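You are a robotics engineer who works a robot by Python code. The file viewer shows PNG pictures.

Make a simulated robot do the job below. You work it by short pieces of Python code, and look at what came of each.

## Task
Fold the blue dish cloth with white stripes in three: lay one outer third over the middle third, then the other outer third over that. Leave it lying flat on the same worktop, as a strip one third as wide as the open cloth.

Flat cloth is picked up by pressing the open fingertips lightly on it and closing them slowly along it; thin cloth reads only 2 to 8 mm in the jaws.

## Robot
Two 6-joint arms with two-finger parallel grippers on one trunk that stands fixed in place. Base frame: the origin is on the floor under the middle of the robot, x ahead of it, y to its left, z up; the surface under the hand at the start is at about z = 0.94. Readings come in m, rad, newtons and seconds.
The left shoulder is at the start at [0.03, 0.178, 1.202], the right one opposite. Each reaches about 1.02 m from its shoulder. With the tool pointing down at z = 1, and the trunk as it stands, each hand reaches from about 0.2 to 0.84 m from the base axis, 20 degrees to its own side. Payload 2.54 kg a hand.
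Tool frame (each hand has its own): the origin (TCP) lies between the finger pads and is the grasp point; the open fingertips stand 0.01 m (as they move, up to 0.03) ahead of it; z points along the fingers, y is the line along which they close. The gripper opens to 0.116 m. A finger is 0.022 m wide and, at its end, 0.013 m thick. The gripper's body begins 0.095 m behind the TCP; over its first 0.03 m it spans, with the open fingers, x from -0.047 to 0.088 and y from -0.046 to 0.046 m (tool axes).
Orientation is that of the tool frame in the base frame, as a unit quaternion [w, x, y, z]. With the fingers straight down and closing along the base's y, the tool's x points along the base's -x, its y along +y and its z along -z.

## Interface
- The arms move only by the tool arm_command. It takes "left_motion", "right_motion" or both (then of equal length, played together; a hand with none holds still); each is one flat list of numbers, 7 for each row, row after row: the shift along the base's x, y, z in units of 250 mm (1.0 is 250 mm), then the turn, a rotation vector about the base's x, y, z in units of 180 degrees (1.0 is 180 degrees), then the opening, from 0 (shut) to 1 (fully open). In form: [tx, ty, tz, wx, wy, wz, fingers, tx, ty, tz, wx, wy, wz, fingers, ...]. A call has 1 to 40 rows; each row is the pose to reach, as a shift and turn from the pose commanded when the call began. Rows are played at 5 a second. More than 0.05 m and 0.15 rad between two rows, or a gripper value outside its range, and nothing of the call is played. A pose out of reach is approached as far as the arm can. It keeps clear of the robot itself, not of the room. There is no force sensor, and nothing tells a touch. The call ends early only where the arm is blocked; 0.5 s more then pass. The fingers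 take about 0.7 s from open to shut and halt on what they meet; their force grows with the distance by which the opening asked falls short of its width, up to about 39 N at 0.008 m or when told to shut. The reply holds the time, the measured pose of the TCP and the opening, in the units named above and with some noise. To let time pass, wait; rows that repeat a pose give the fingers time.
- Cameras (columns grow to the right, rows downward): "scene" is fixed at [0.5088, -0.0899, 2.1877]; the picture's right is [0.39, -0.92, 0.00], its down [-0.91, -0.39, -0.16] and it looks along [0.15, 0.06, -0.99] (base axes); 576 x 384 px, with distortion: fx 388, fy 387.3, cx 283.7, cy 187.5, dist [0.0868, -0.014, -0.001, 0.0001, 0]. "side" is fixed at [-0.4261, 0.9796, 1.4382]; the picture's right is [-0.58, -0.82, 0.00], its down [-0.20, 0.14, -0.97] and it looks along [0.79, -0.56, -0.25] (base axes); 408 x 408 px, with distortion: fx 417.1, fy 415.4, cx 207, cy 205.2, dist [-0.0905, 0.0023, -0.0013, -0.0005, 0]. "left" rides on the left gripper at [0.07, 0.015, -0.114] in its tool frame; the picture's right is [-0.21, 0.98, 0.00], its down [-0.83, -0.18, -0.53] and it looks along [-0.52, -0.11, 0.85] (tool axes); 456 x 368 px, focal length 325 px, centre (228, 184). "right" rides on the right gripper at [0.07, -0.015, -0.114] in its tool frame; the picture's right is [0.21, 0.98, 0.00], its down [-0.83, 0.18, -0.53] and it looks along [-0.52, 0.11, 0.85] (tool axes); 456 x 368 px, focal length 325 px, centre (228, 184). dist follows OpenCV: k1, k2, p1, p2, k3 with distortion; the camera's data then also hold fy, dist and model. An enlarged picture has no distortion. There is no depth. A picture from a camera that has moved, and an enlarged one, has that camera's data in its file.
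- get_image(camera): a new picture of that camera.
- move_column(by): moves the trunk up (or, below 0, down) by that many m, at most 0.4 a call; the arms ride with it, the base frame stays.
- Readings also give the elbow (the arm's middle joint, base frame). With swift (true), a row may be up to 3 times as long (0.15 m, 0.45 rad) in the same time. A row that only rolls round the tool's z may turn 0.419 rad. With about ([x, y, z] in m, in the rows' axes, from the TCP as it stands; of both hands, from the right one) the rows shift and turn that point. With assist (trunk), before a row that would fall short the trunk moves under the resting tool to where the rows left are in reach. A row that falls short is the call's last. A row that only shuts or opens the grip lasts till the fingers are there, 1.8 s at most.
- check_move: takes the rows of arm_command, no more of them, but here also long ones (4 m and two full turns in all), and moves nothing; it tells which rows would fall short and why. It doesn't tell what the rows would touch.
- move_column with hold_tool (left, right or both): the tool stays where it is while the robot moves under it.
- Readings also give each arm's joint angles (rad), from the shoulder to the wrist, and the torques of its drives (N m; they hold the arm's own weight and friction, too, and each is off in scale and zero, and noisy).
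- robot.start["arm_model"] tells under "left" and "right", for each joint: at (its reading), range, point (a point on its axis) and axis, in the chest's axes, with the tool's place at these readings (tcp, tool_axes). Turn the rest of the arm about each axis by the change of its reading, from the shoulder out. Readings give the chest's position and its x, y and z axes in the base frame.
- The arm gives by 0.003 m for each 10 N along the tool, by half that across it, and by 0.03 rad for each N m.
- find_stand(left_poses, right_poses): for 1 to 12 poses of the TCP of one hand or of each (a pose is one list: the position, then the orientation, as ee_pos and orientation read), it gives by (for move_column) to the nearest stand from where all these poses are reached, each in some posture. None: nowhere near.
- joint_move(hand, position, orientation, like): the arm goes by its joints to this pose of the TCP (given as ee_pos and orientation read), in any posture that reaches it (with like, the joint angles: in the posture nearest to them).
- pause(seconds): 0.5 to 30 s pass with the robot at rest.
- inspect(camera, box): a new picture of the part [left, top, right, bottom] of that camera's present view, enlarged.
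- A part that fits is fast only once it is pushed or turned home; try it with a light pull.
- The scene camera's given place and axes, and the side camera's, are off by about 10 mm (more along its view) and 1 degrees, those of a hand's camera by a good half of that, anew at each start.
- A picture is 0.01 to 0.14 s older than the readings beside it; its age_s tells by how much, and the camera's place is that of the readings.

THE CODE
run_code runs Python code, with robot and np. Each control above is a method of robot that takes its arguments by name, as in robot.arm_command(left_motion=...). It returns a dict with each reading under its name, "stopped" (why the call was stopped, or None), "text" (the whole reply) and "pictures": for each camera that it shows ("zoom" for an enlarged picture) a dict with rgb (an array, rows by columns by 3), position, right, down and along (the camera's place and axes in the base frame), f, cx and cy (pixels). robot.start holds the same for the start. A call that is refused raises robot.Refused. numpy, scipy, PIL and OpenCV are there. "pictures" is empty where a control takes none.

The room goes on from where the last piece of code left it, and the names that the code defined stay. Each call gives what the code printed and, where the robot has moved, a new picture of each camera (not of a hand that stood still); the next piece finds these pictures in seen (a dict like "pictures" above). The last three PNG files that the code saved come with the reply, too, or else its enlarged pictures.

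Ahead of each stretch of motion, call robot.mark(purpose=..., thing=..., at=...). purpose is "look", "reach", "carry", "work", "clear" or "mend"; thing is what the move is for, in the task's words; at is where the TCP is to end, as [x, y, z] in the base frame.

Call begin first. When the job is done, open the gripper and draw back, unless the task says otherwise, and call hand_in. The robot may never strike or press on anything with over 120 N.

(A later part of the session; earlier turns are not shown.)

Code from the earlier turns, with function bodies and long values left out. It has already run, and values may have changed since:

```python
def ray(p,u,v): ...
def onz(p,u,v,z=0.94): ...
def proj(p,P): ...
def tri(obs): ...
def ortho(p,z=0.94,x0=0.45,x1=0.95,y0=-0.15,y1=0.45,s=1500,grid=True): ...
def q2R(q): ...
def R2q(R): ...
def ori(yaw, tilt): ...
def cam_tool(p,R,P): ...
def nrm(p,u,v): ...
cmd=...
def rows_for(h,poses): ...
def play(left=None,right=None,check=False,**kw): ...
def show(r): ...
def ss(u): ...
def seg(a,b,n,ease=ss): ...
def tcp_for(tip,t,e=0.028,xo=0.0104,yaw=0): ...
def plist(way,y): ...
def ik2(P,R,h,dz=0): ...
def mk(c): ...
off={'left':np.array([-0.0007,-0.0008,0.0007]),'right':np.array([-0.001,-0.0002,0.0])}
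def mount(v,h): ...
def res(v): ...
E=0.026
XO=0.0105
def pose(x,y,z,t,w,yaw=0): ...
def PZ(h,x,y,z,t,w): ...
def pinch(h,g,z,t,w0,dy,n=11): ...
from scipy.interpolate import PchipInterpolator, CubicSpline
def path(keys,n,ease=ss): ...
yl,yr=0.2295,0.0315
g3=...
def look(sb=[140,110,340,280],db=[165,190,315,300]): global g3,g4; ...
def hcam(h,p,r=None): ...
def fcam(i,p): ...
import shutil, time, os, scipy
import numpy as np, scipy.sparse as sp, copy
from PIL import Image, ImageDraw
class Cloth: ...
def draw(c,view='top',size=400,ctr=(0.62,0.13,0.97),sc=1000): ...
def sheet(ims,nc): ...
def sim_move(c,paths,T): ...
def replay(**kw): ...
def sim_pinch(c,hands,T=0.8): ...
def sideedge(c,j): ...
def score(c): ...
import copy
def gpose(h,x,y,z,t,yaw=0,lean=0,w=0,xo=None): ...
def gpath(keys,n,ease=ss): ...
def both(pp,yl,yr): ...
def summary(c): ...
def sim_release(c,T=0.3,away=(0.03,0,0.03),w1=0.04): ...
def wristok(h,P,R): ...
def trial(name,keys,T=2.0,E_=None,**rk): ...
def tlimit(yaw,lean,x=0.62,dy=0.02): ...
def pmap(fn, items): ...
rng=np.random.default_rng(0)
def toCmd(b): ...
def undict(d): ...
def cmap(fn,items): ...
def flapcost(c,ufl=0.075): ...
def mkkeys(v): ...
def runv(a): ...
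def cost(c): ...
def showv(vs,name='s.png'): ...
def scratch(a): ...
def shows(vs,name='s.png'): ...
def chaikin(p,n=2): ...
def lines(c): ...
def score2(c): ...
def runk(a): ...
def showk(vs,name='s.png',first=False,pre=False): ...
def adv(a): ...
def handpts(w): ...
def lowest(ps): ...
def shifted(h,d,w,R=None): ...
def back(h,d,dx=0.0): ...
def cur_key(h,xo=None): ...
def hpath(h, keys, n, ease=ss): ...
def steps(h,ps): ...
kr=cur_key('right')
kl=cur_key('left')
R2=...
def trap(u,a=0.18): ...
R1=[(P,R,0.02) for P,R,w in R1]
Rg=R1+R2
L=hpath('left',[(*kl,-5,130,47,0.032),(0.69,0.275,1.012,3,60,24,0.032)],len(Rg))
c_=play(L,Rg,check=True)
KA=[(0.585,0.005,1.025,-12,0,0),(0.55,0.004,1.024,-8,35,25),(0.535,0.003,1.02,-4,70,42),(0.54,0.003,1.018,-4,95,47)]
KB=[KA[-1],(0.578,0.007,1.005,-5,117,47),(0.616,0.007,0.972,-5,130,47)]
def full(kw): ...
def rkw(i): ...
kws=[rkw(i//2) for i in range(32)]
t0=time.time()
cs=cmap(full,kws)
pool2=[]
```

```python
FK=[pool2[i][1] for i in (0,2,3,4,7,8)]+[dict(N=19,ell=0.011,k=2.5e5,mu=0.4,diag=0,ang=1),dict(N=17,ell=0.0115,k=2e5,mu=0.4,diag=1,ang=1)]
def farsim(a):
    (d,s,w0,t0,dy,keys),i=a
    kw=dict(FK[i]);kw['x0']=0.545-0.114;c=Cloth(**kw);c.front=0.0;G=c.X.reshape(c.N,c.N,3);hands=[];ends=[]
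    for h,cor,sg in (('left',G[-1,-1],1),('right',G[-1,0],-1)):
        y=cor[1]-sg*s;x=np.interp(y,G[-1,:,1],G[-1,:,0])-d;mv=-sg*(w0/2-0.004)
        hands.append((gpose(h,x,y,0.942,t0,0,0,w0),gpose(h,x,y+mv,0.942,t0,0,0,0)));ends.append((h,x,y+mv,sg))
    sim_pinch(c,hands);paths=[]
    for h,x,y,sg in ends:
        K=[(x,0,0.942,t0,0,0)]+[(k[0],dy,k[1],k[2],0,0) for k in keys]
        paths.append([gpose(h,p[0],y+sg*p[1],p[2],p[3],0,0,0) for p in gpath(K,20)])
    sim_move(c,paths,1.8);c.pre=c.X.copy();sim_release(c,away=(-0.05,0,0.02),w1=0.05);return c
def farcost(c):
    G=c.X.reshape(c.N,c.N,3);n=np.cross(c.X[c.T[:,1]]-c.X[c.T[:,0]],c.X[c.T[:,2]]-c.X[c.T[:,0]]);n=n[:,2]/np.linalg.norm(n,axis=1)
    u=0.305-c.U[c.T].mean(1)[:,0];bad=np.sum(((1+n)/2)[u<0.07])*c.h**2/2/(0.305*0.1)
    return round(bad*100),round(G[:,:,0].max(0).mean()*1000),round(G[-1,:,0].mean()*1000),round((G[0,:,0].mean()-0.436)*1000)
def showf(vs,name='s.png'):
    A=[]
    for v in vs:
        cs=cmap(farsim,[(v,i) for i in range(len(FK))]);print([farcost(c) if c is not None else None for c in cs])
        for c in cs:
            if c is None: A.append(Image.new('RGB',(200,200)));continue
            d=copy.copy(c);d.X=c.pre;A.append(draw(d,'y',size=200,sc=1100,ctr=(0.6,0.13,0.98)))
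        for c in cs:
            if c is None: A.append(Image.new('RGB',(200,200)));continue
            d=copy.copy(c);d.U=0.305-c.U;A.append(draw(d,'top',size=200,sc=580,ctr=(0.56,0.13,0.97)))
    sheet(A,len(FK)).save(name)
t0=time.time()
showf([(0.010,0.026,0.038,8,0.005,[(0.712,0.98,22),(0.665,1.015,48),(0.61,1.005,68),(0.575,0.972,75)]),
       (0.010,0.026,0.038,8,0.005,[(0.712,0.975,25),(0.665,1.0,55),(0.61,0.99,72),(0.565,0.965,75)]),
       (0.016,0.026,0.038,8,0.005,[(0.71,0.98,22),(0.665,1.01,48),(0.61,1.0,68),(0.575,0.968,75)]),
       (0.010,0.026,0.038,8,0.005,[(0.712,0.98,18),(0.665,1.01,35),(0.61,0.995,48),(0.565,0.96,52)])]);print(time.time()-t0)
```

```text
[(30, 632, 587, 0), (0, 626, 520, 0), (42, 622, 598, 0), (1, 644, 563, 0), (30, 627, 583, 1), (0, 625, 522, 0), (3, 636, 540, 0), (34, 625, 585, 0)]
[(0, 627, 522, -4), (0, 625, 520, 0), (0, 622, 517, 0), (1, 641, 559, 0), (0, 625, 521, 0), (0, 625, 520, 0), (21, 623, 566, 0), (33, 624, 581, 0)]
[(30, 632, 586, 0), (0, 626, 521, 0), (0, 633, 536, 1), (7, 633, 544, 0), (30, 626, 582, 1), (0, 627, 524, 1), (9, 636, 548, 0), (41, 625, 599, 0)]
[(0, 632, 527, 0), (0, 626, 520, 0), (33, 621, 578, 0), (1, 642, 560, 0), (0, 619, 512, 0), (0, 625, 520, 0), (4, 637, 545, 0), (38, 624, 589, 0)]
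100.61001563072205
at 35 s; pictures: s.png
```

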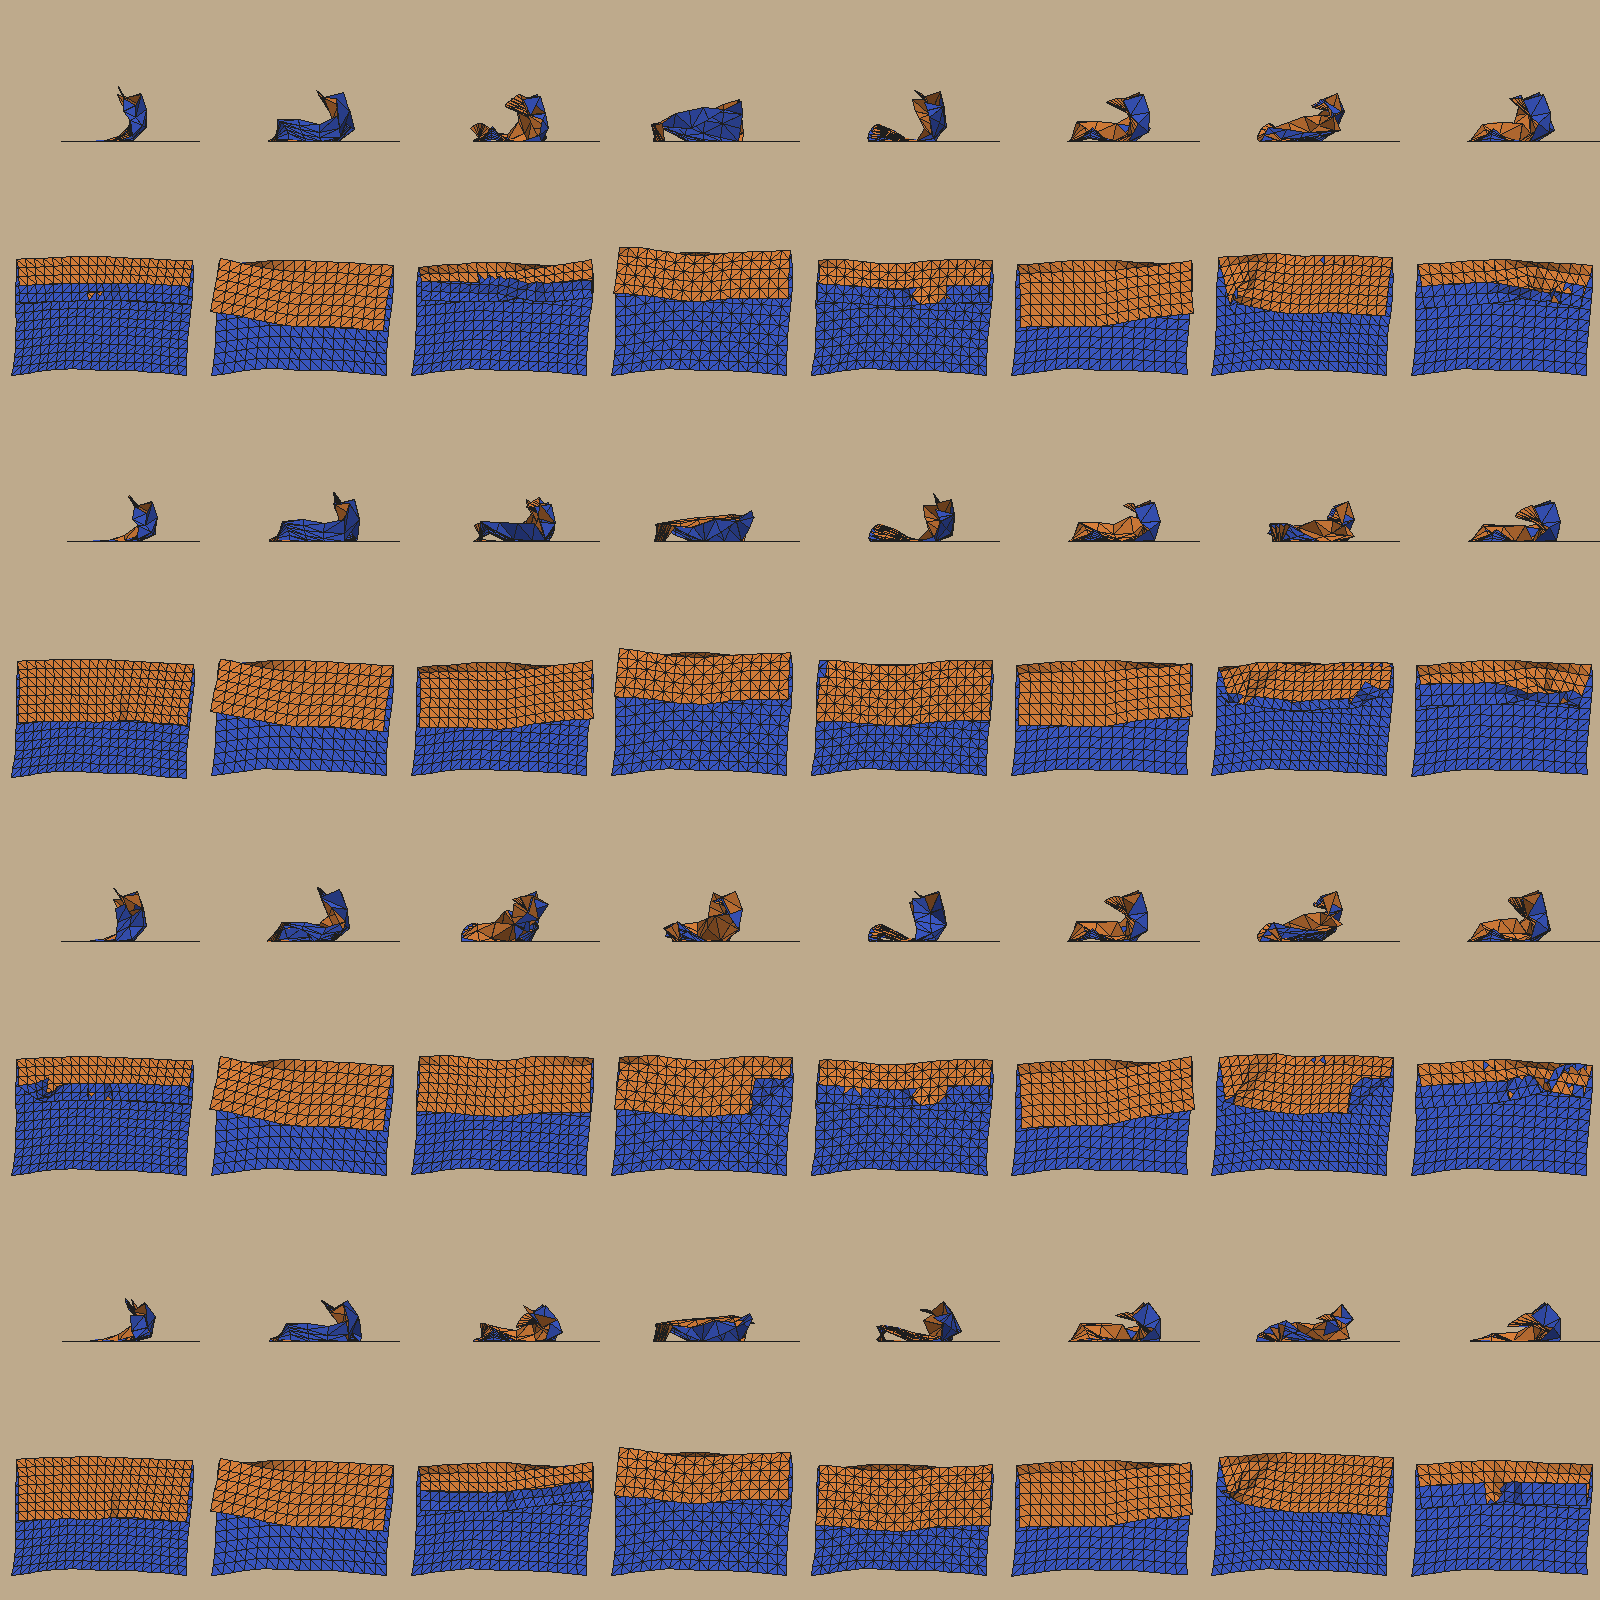

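```python
def fpose(h,x,y,z,t,yawm,lean,w=0): return gpose(h,x,y,z,t,180-yawm,lean,w,0.0)
def farsim(a):
    (d,s,w0,yp,dy,keys),i=a
    kw=dict(FK[i]);kw['x0']=0.545-0.114;c=Cloth(**kw);c.front=0.0;G=c.X.reshape(c.N,c.N,3);hands=[];ends=[]
    for h,cor,sg in (('left',G[-1,-1],1),('right',G[-1,0],-1)):
        y=cor[1]-sg*s;x=np.interp(y,G[-1,:,1],G[-1,:,0])-d;mv=(w0/2-0.003)*np.array([-np.sin(np.radians(yp)),-sg*np.cos(np.radians(yp))])
        hands.append((fpose(h,x,y,0.942,0,yp,0,w0),fpose(h,x+mv[0],y+mv[1],0.942,0,yp,0,0)));ends.append((h,x+mv[0],y+mv[1],sg))
    sim_pinch(c,hands);paths=[]
    for h,x,y,sg in ends:
        K=[(x,0,0.942,0,yp,0)]+[(k[0],dy,k[1],k[2],k[3],k[4]) for k in keys]
        paths.append([fpose(h,p[0],y+sg*p[1],p[2],p[3],p[4],p[5]) for p in gpath(K,24)])
    sim_move(c,paths,1.8);c.pre=c.X.copy();sim_release(c,away=(-0.015,0.035,0.035),w1=0.03);return c
t0=time.time()
showf([(0.020,0.020,0.036,45,0.0,[(0.69,0.968,3,58,18),(0.655,1.0,8,85,38),(0.61,0.992,15,110,45),(0.58,0.965,20,120,45)]),
       (0.020,0.020,0.036,45,0.0,[(0.69,0.968,8,58,18),(0.655,1.0,22,80,35),(0.61,0.992,40,90,40),(0.58,0.962,45,95,40)]),
       (0.016,0.022,0.036,25,0.0,[(0.70,0.972,3,45,20),(0.655,1.005,8,85,45),(0.61,0.995,12,115,52),(0.575,0.968,15,130,52)]),
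       (0.026,0.012,0.036,90,0.0,[(0.685,0.965,15,90,0),(0.65,0.995,35,90,0),(0.61,0.985,55,90,0),(0.58,0.958,62,90,0)])]);print(time.time()-t0)
```

```text
[(0, 633, 538, 0), (1, 640, 551, -1), (0, 633, 537, 1), (0, 634, 538, 0), (3, 633, 540, 0), (37, 626, 596, 0), (3, 637, 542, 0), (32, 625, 587, 1)]
[(0, 634, 541, 0), (3, 641, 555, -1), (0, 631, 533, 0), (0, 634, 539, 0), (2, 639, 552, 0), (1, 630, 530, 1), (3, 637, 543, 0), (19, 626, 567, 0)]
[(0, 644, 555, 0), (1, 644, 556, 0), (0, 637, 545, 0), (0, 637, 545, 0), (2, 633, 539, 0), (1, 638, 548, 0), (4, 635, 544, 0), (16, 629, 554, 0)]
[(31, 633, 589, 0), (1, 645, 558, 0), (47, 621, 608, 0), (45, 621, 604, 0), (41, 627, 605, 0), (1, 642, 553, 0), (46, 621, 605, 0), (19, 638, 584, 0)]
77.33048105239868
at 35 s; pictures: s.png
```

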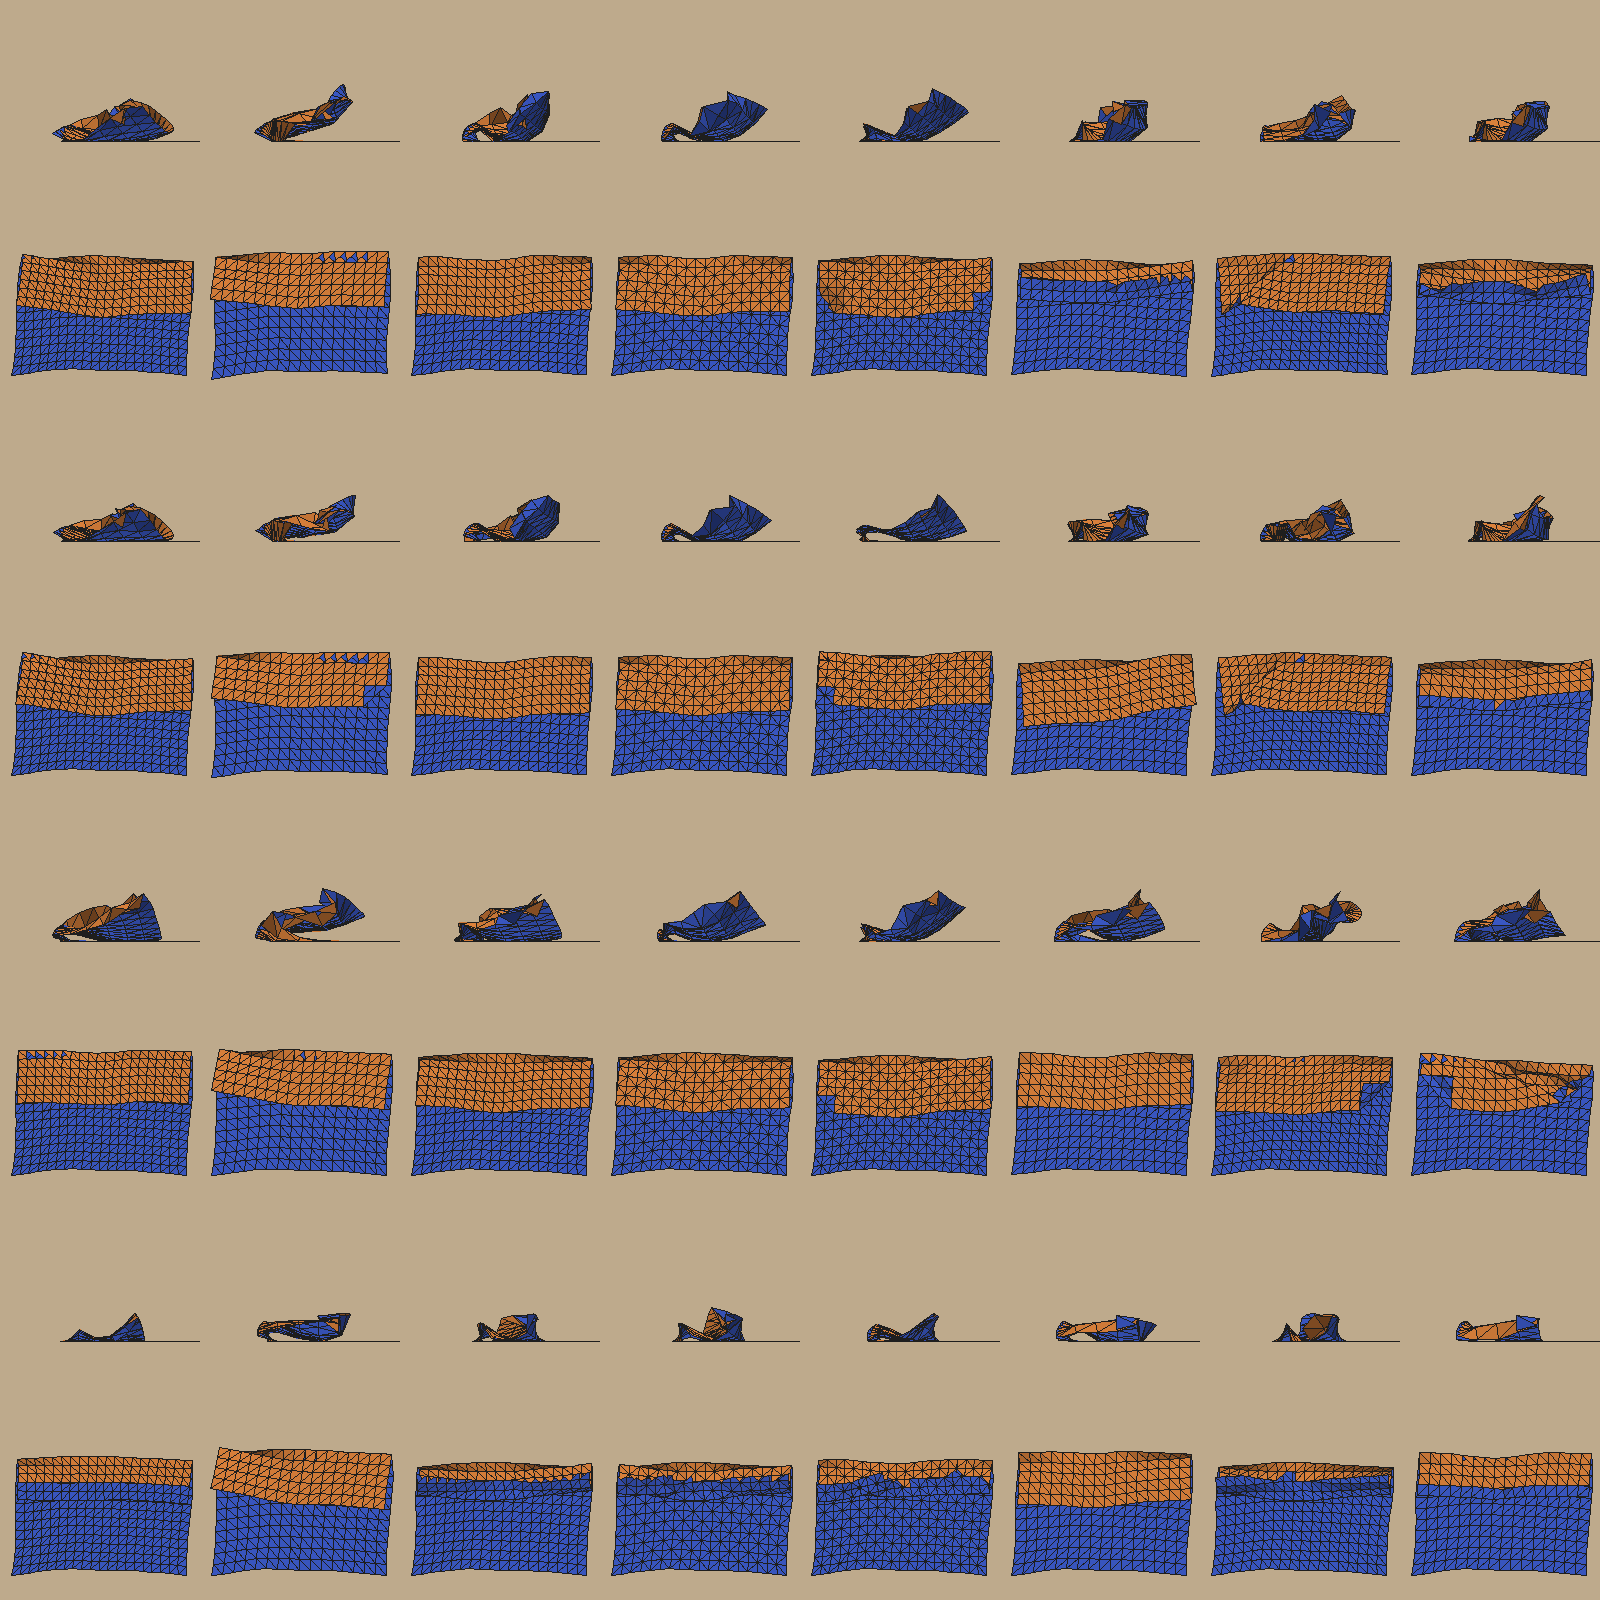

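```python
t0=time.time()
VS=[(0.018,0.021,0.036,35,0.0,[(0.698,0.970,5,52,20),(0.658,1.002,14,85,42),(0.615,0.996,24,108,50),(0.580,0.973,30,120,50)]),
    (0.018,0.021,0.036,35,0.004,[(0.698,0.970,5,52,20),(0.658,1.002,12,88,44),(0.615,0.996,18,118,52),(0.580,0.973,20,135,52)]),
    (0.018,0.021,0.036,35,0.004,[(0.698,0.970,5,52,20),(0.66,1.0,18,82,42),(0.617,0.993,32,100,48),(0.582,0.972,40,110,48)]),
    (0.021,0.024,0.042,35,0.004,[(0.695,0.970,5,52,20),(0.658,1.0,14,85,42),(0.617,0.994,24,112,50),(0.584,0.973,28,128,50)])]
showf(VS);print(time.time()-t0)
for v in VS:
    k=v[-1][-1]
    for h,y in (('left',0.243),('right',0.007)):
        P,R,w=fpose(h,k[0],y,k[1],k[2],k[3],k[4],0.03);q=P+R.apply(handpts(0.03));m=(q[:,1]>0.29)
        print(h,q[:,2].min().round(3),q[m,2].min().round(3) if m.any() else None,end='; ')
    print()
```

```text
[(0, 635, 538, 0), (1, 628, 526, 0), (0, 637, 544, 0), (0, 637, 545, 0), (0, 640, 551, 0), (0, 626, 522, 1), (2, 637, 543, 0), (19, 626, 555, 0)]
[(2, 636, 540, 0), (1, 628, 527, 0), (0, 638, 547, 1), (0, 637, 545, 0), (3, 640, 556, 0), (0, 626, 522, 1), (4, 637, 544, 1), (10, 625, 536, 0)]
[(0, 639, 549, 0), (0, 629, 527, 1), (0, 637, 545, 1), (0, 637, 546, 0), (2, 641, 555, 0), (0, 626, 522, 1), (0, 638, 545, 1), (19, 629, 559, 1)]
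[(0, 637, 546, 0), (2, 642, 549, -1), (0, 637, 542, 2), (0, 637, 547, 0), (0, 642, 554, 1), (0, 626, 520, 1), (4, 638, 550, 1), (12, 629, 546, 1)]
73.45480251312256
left 0.948 0.98; right 0.948 None; 
left 0.948 0.982; right 0.948 None; 
left 0.946 0.974; right 0.946 None; 
left 0.948 0.981; right 0.948 None;
at 35 s; pictures: s.png
```

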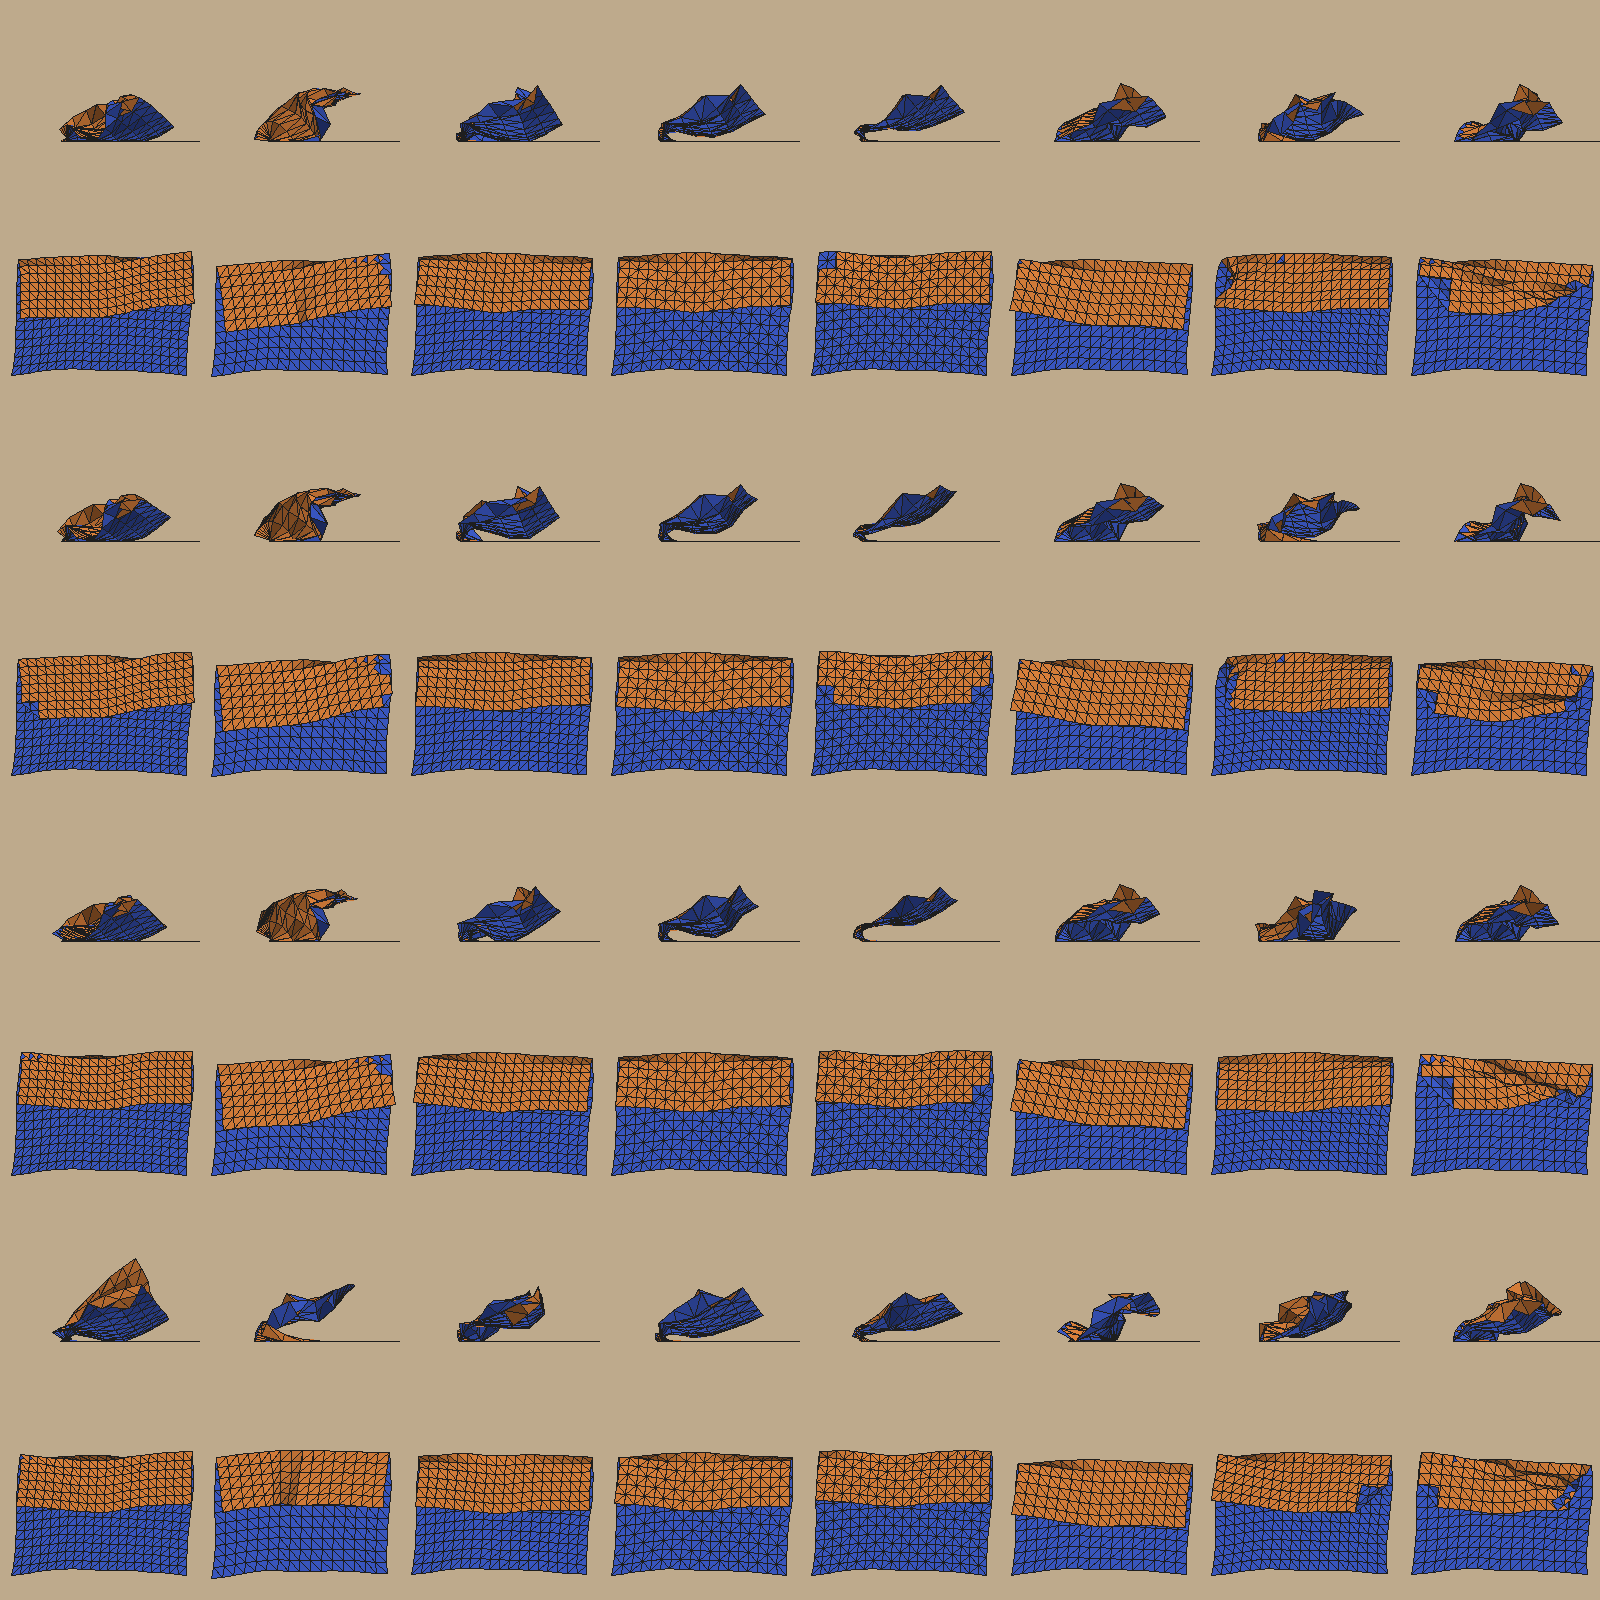

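```python
lc=hcam('left',robot.get_image(camera='left')['pictures']['left']);rc=hcam('right',robot.get_image(camera='right')['pictures']['right'])
cL=onz(lc,200,169,0.9417);cR=onz(rc,425,111,0.9417);print(cL,cR,onz(fcam(0,g3),*proj(g3,[0.7365,0.277,0.942])[0],0.9417),onz(fcam(0,g3),*proj(g3,[0.7345,-0.030,0.942])[0],0.9417))
def fpath(h,keys,n,ease=trap):
    # keys: x,y,z,t,yaw_real,lean,w of the middle between the fingertips
    K=np.array(keys,float);d=np.r_[0,np.cumsum(np.linalg.norm(np.diff(K*[1,1,1,0.0012,0.0012,0.0012,0],axis=0),axis=1)+1e-4)];d/=d[-1]
    f=PchipInterpolator(d,K);out=[]
    for i in range(1,n+1):
        p=f(ease(i/n));P,R,w=gpose(h,*p[:6],p[6],0.0);out.append((P-off[h],R,max(0.0,w)))
    return out
gL=np.array([0.718,0.2525]);gR=np.array([0.716,-0.0055]);W0=0.04
kl=cur_key('left',0);kr=cur_key('right',0)
L=fpath('left',[(*kl,3,60,24,W0),(*gL,0.963,0,145,0,W0)],14);Rg=fpath('right',[(*kr,0,90,-10,W0),(0.68,-0.018,0.98,0,122,-4,W0),(*gR,0.963,0,145,0,W0)],14)
print(steps('left',L),steps('right',Rg),lowest(L),lowest(Rg))
def foldkeys(x,y,sg,dy=0.003):
    return [(x,y,0.942,0,145,0,0),(0.696,y+sg*dy*0.5,0.968,5,128,18,0),(0.66,y+sg*dy,0.999,17,98,41,0),(0.617,y+sg*dy,0.993,30,79,48,0),(0.585,y+sg*dy,0.974,37,68,48,0)]
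fl=fpath('left',foldkeys(0.708,0.2385,1),18);fr=fpath('right',foldkeys(0.706,0.0085,-1),18)
c_=play(L+fl,Rg+fr,check=True);print(c_)
if c_.startswith('every'):
    robot.mark(purpose='reach',thing='far corners of the blue dish cloth',at=[0.718,0.2525,0.969])
    r=play(L,Rg)
```

```text
[0.73830836 0.27514361 0.9417    ] [ 0.73503046 -0.02898599  0.9417    ] [0.73724176 0.27570903 0.9417    ] [ 0.73364127 -0.02825329  0.9417    ]
(np.float64(0.006), 0.136) (np.float64(0.01), 0.093) (0.9623, 0) (0.963, 0)
every row is in reach
t 38.3 stopped None chest [0.0052, 0.0009, 1.1018]
left pos [0.7161, 0.2528, 0.9888] err mm [-2.6 -0.5  0.5] rot err [-0.001 -0.004  0.002] open 0.0406 
   tq [0.02, -30.89, -0.38, -12.69, -0.09, -0.14, -0.16] q [0.108, 0.878, 0.0, 1.85, 0.003, 1.562, 2.424]
right pos [0.7153, -0.0058, 0.9889] err mm [-1.7 -0.5 -0.1] rot err [ 0.001 -0.002  0.   ] open 0.0396 
   tq [-1.01, -28.24, -0.16, -12.19, 0.01, -0.26, 0.05] q [-0.248, 0.932, 0.0, 1.803, -0.002, 1.566, 2.78]
at 38 s; pictures: scene, right, left, side
```

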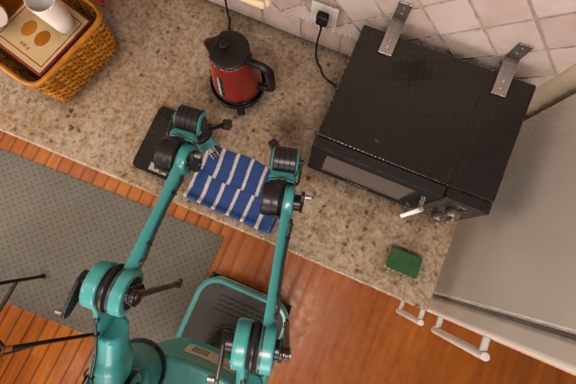

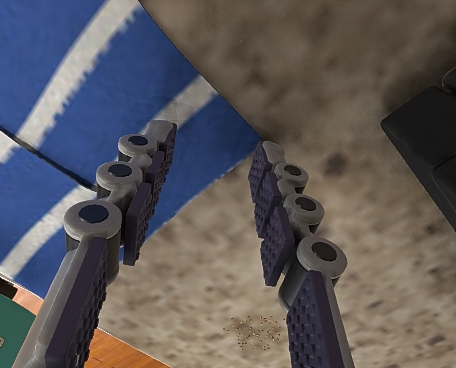

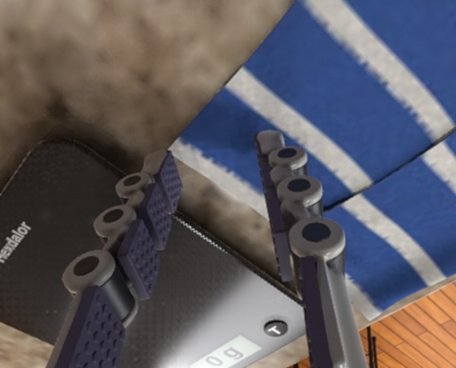

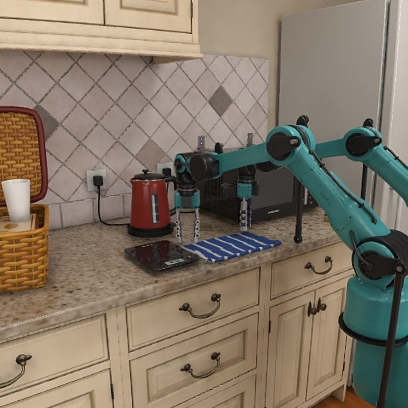

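```python
ims=[]
for h,g in (('left',gL),('right',gR)):
    p=hcam(h,seen[h]);x0,x1,y0,y1=g[0]-0.05,g[0]+0.05,g[1]-0.05,g[1]+0.05;s=5000
    im=ortho(p,z=0.9417,x0=x0,x1=x1,y0=y0,y1=y1,s=s,grid=False);d=ImageDraw.Draw(im);P,R,w=cmd[h]
    for sg in (-1,1):
        q=P+off[h]+R.apply([(x,sg*(w/2+dd),E) for x,dd in ((-0.0105,0),(0.0105,0),(0.0105,0.005),(-0.0105,0.005))])
        d.polygon([((y1-a[1])*s,(x1-a[0])*s) for a in q],outline=(255,255,0))
    ims.append(im.resize((500,500)))
sheet(ims,2).save('s.png')
```

```text
at 38 s; pictures: s.png
```

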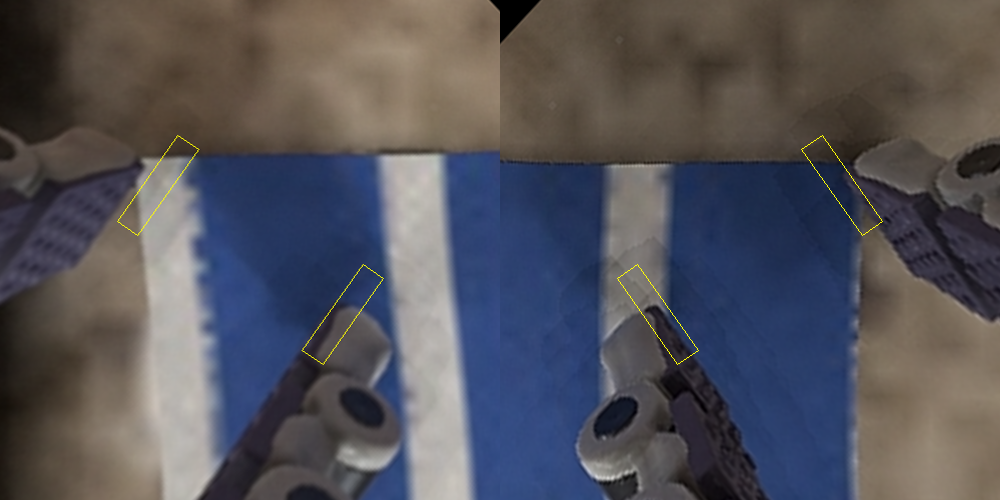

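```python
gL=gL+[-0.0015,-0.002];gR=gR+[-0.003,0.002]
def FZ(h,x,y,z,t,yaw,lean,w):
    P,R,w=gpose(h,x,y,z,t,yaw,lean,w,0.0);return (P-off[h],R,w)
robot.mark(purpose='reach',thing='far corners of the blue dish cloth',at=[0.7165,0.2505,0.967])
r=play(seg(cmd['left'],FZ('left',*gL,0.9408,0,145,0,W0),6),seg(cmd['right'],FZ('right',*gR,0.9408,0,145,0,W0),6))
```

```text
t 39.7 stopped None chest [0.0029, 0.0012, 1.1015]
left pos [0.7154, 0.2517, 0.9705] err mm [-1.8  0.4  4.4] rot err [-0.002 -0.006 -0.   ] open 0.0406 
   tq [0.99, -28.21, -0.26, -9.55, -0.08, 0.49, -0.26] q [0.105, 0.895, 0.0, 1.897, 0.003, 1.562, 2.426]
right pos [0.712, -0.0042, 0.9706] err mm [-2.  -0.9  3.8] rot err [ 0.002 -0.006 -0.002] open 0.0396 
   tq [-1.02, -25.38, -0.18, -9.58, 0.01, 0.29, 0.02] q [-0.25, 0.939, 0.0, 1.857, -0.002, 1.562, 2.782]
at 40 s; pictures: scene, right, left, side
```

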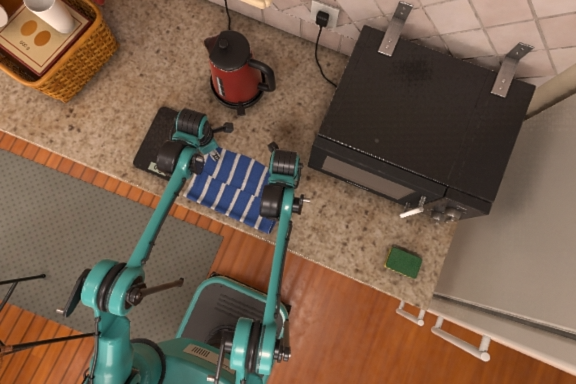

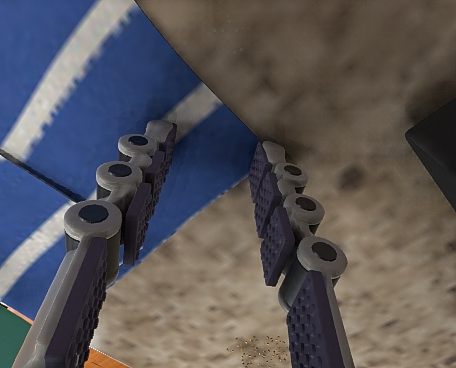

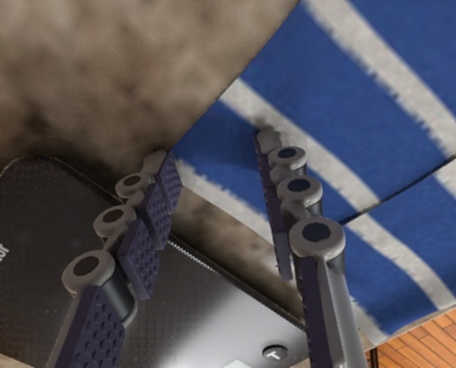

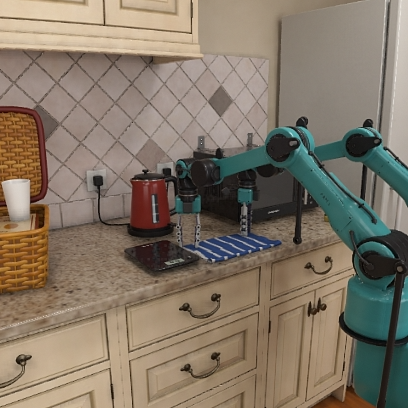

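```python
def pinch2(h,g,z,sg,n=10):
    mv=0.017*np.array([-np.sin(np.radians(35)),-sg*np.cos(np.radians(35))]);out=[]
    for i in range(1,n+2):
        w=max(0,W0*(1-i/n));u=min(1,(i-1)/n);out.append(FZ(h,*(g+mv*u),z,0,145,0,w))
    out.append(out[-1]);return out
L=pinch2('left',gL,0.9414,1);Rg=pinch2('right',gR,0.9412,-1)
robot.mark(purpose='reach',thing='far corners of the blue dish cloth',at=[float(v) for v in L[-1][0]])
r=play(L,Rg)
g1=robot.inspect(camera='right',box=[110,60,330,240])['pictures']['zoom']
g2=robot.inspect(camera='left',box=[130,60,350,240])['pictures']['zoom']
g4=robot.inspect(camera='side',box=[165,200,295,280])['pictures']['zoom']
```

```text
t 42.5 stopped None chest [0.0034, 0.0013, 1.1012]
left pos [0.7067, 0.2364, 0.969] err mm [-0.7 -1.   2.3] rot err [-0.001 -0.004 -0.   ] open 0.0023 
   tq [-0.12, -28.59, -0.3, -10.71, 0.17, 0.3, -0.11] q [0.084, 0.86, 0.0, 1.93, 0.0, 1.562, 2.447]
right pos [0.7039, 0.0098, 0.9692] err mm [-0.3 -0.8  2. ] rot err [-0.004 -0.001 -0.002] open 0.002 
   tq [-1.82, -27.41, -0.19, -11.54, 0.0, -0.06, 0.04] q [-0.274, 0.927, 0.0, 1.871, -0.005, 1.567, 2.806]
at 43 s; pictures: scene, right, left, side, 193_zoom.png, 194_zoom.png, 195_zoom.png
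```

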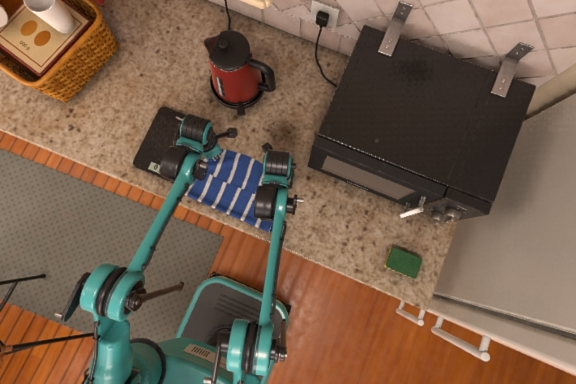

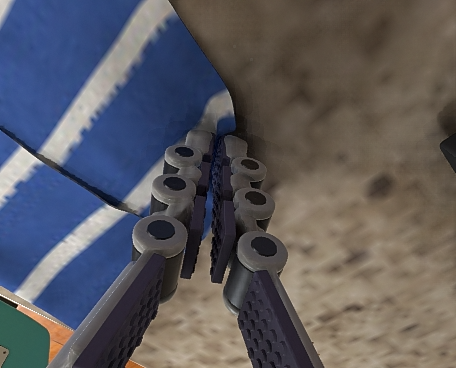

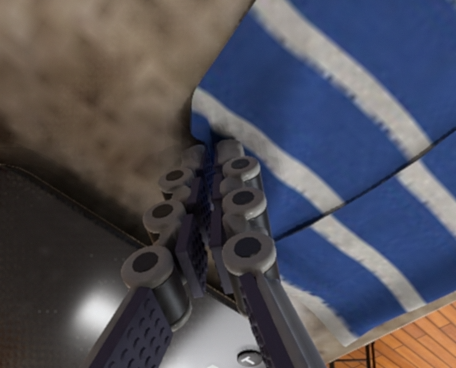

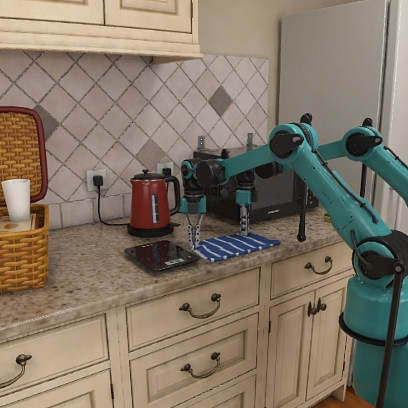

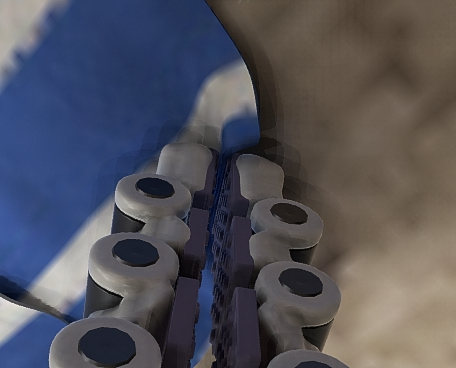

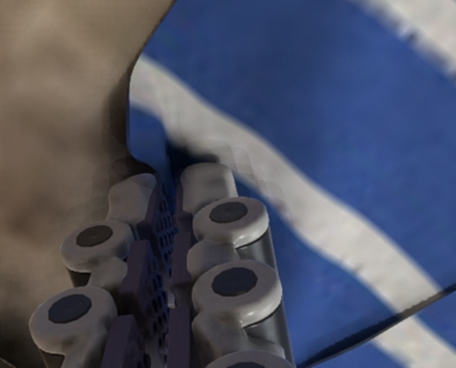

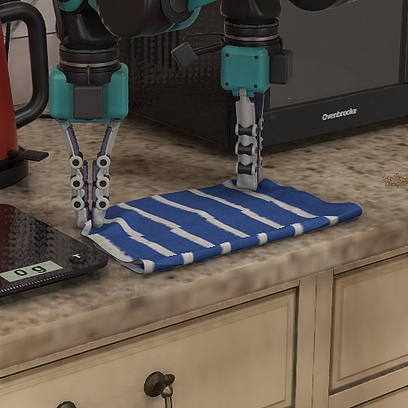

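```python
def foldkeys(k,sg,dy=0.003):
    x,y,z=k
    return [(x,y,z,0,145,0,0),(x-0.003,y,z+0.012,1,140,6,0),(0.692,y+sg*dy*0.5,0.972,6,126,20,0),(0.66,y+sg*dy,0.999,17,98,41,0),(0.62,y+sg*dy,0.995,29,80,48,0),(0.592,y+sg*dy,0.978,35,70,48,0)]
kl=cur_key('left',0);kr=cur_key('right',0);print(kl,kr)
L=fpath('left',foldkeys(kl,1),20);Rg=fpath('right',foldkeys(kr,-1),20)
print(steps('left',L),steps('right',Rg),[lowest([p])[0] for p in L]);c_=play(L,Rg,check=True);print(c_)
if c_.startswith('every'):
    robot.mark(purpose='work',thing='blue dish cloth: fold the far third over the first',at=[float(v) for v in L[-1][0]])
    r=play(L,Rg);look(db=[165,200,305,290])
```

```text
[0.7067492  0.23657442 0.9414    ] [0.7032492  0.01042558 0.9412    ]
(np.float64(0.011), 0.144) (np.float64(0.011), 0.143) [0.9419, 0.9453, 0.9504, 0.9561, 0.9614, 0.9665, 0.9725, 0.9791, 0.9849, 0.988, 0.9885, 0.9869, 0.985, 0.9829, 0.9809, 0.9778, 0.9724, 0.9676, 0.9645, 0.9635]
every row is in reach
t 47.1 stopped None chest [0.0028, 0.0015, 1.1012]
left pos [0.5815, 0.2586, 0.9933] err mm [-1.2 -1.1  1.7] rot err [0.002 0.008 0.001] open 0.0023 
   tq [0.2, -22.21, -0.3, -8.76, 1.47, 0.12, -0.2] q [0.52, 0.656, 0.0, 2.447, 0.984, 1.607, 0.445]
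right pos [0.5829, -0.011, 0.993] err mm [-0.1  0.7  0.7] rot err [-0.     0.002 -0.   ] open 0.002 
   tq [-0.64, -17.64, -0.27, -8.22, 1.35, -0.51, -0.05] q [0.035, 0.538, 0.0, 2.578, 0.942, 1.204, 0.719]
at 47 s; pictures: scene, right, left, side, o1.png, o2.png
```

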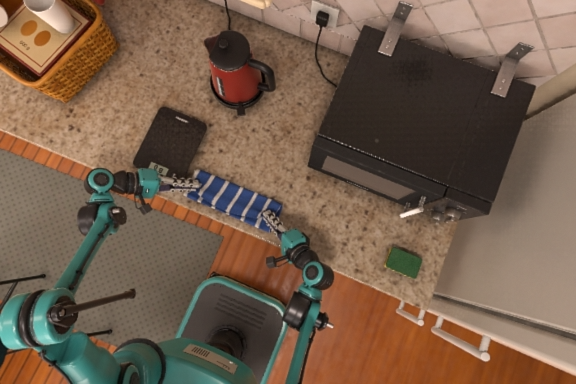

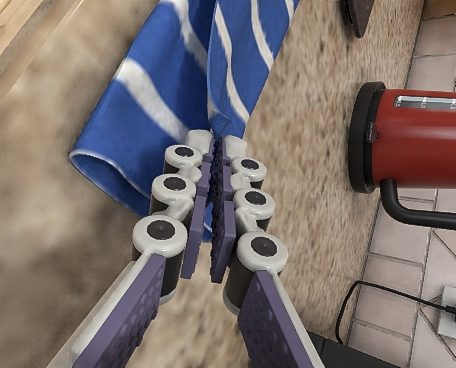

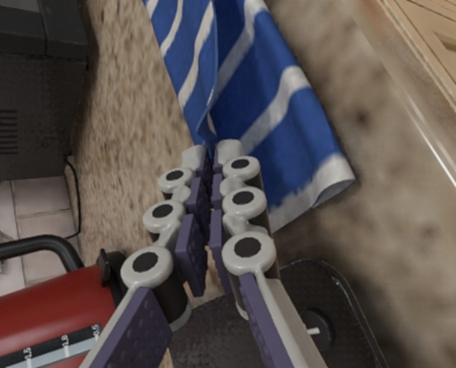

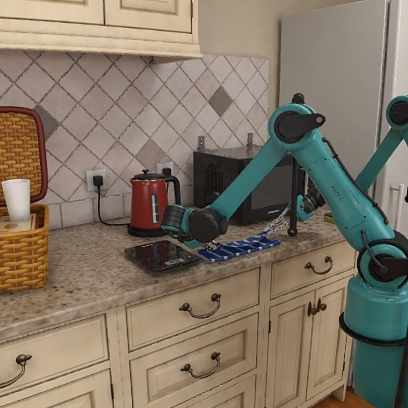

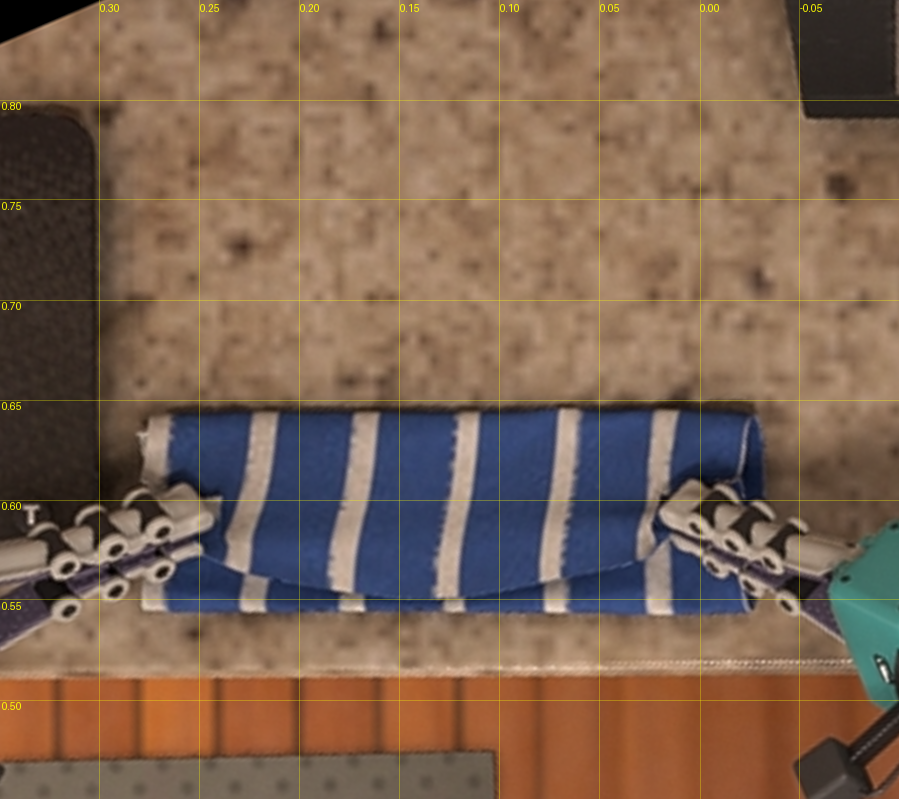

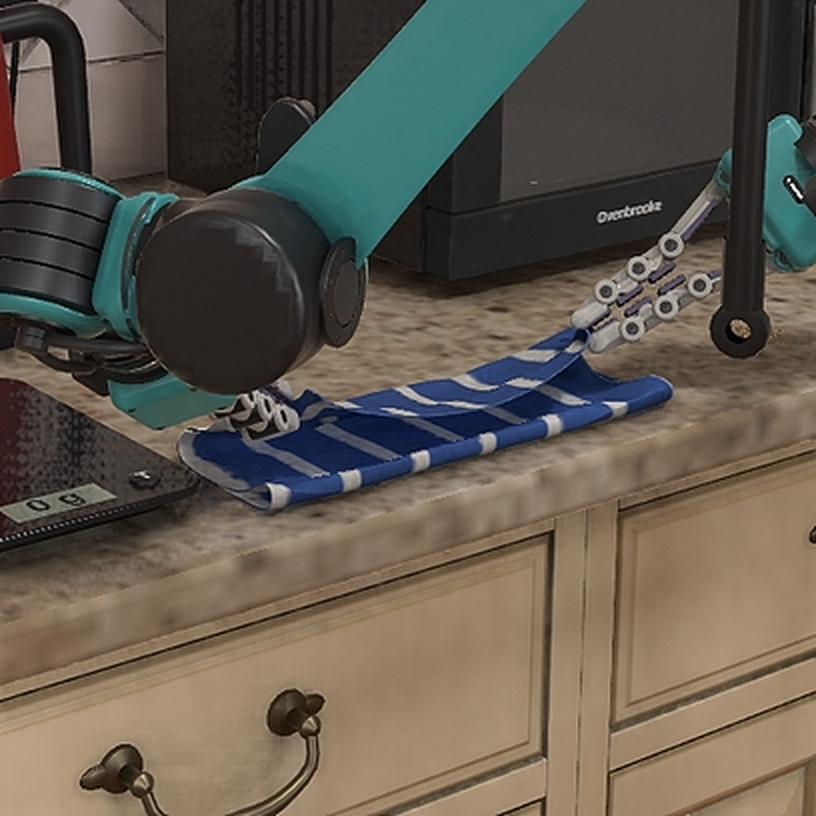

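```python
def rel(h):
    P,R,w=cmd[h];a=(P+[-0.002,0,0.0],R,0.016);b=(P+[-0.004,0,0.001],R,0.032)
    e=(b[0]-R.apply([0,0,0.06])+[-0.008,0,0],R,0.032)
    return [a,b,b]+seg(b,e,6)
L=rel('left');Rg=rel('right');print([lowest([p])[0] for p in L]);c_=play(L,Rg,check=True);print(c_)
if c_.startswith('every'):
    robot.mark(purpose='clear',thing='blue dish cloth: let go of the far corners',at=[float(v) for v in L[-1][0]])
    r=play(L,Rg);look(db=[165,200,305,290])
```

```text
[0.9575, 0.9525, 0.9525, 0.9549, 0.961, 0.9689, 0.9769, 0.9829, 0.9854]
every row is in reach
t 49.4 stopped None chest [0.0025, 0.0014, 1.1012]
left pos [0.547, 0.3029, 1.0266] err mm [-0.7 -1.4  1.2] rot err [-0.001 -0.002  0.   ] open 0.0323 
   tq [-0.04, -21.89, -0.01, -9.32, 1.54, 0.27, -0.17] q [0.63, 0.579, 0.0, 2.379, 0.99, 1.696, 0.379]
right pos [0.5465, -0.0563, 1.0275] err mm [-1.5 -0.   1.4] rot err [-0.001  0.005 -0.001] open 0.0317 
   tq [-0.72, -16.07, -0.17, -8.93, 1.41, -0.36, -0.02] q [0.141, 0.391, 0.0, 2.519, 0.963, 1.293, 0.654]
at 49 s; pictures: scene, right, left, side, o1.png, o2.png
```

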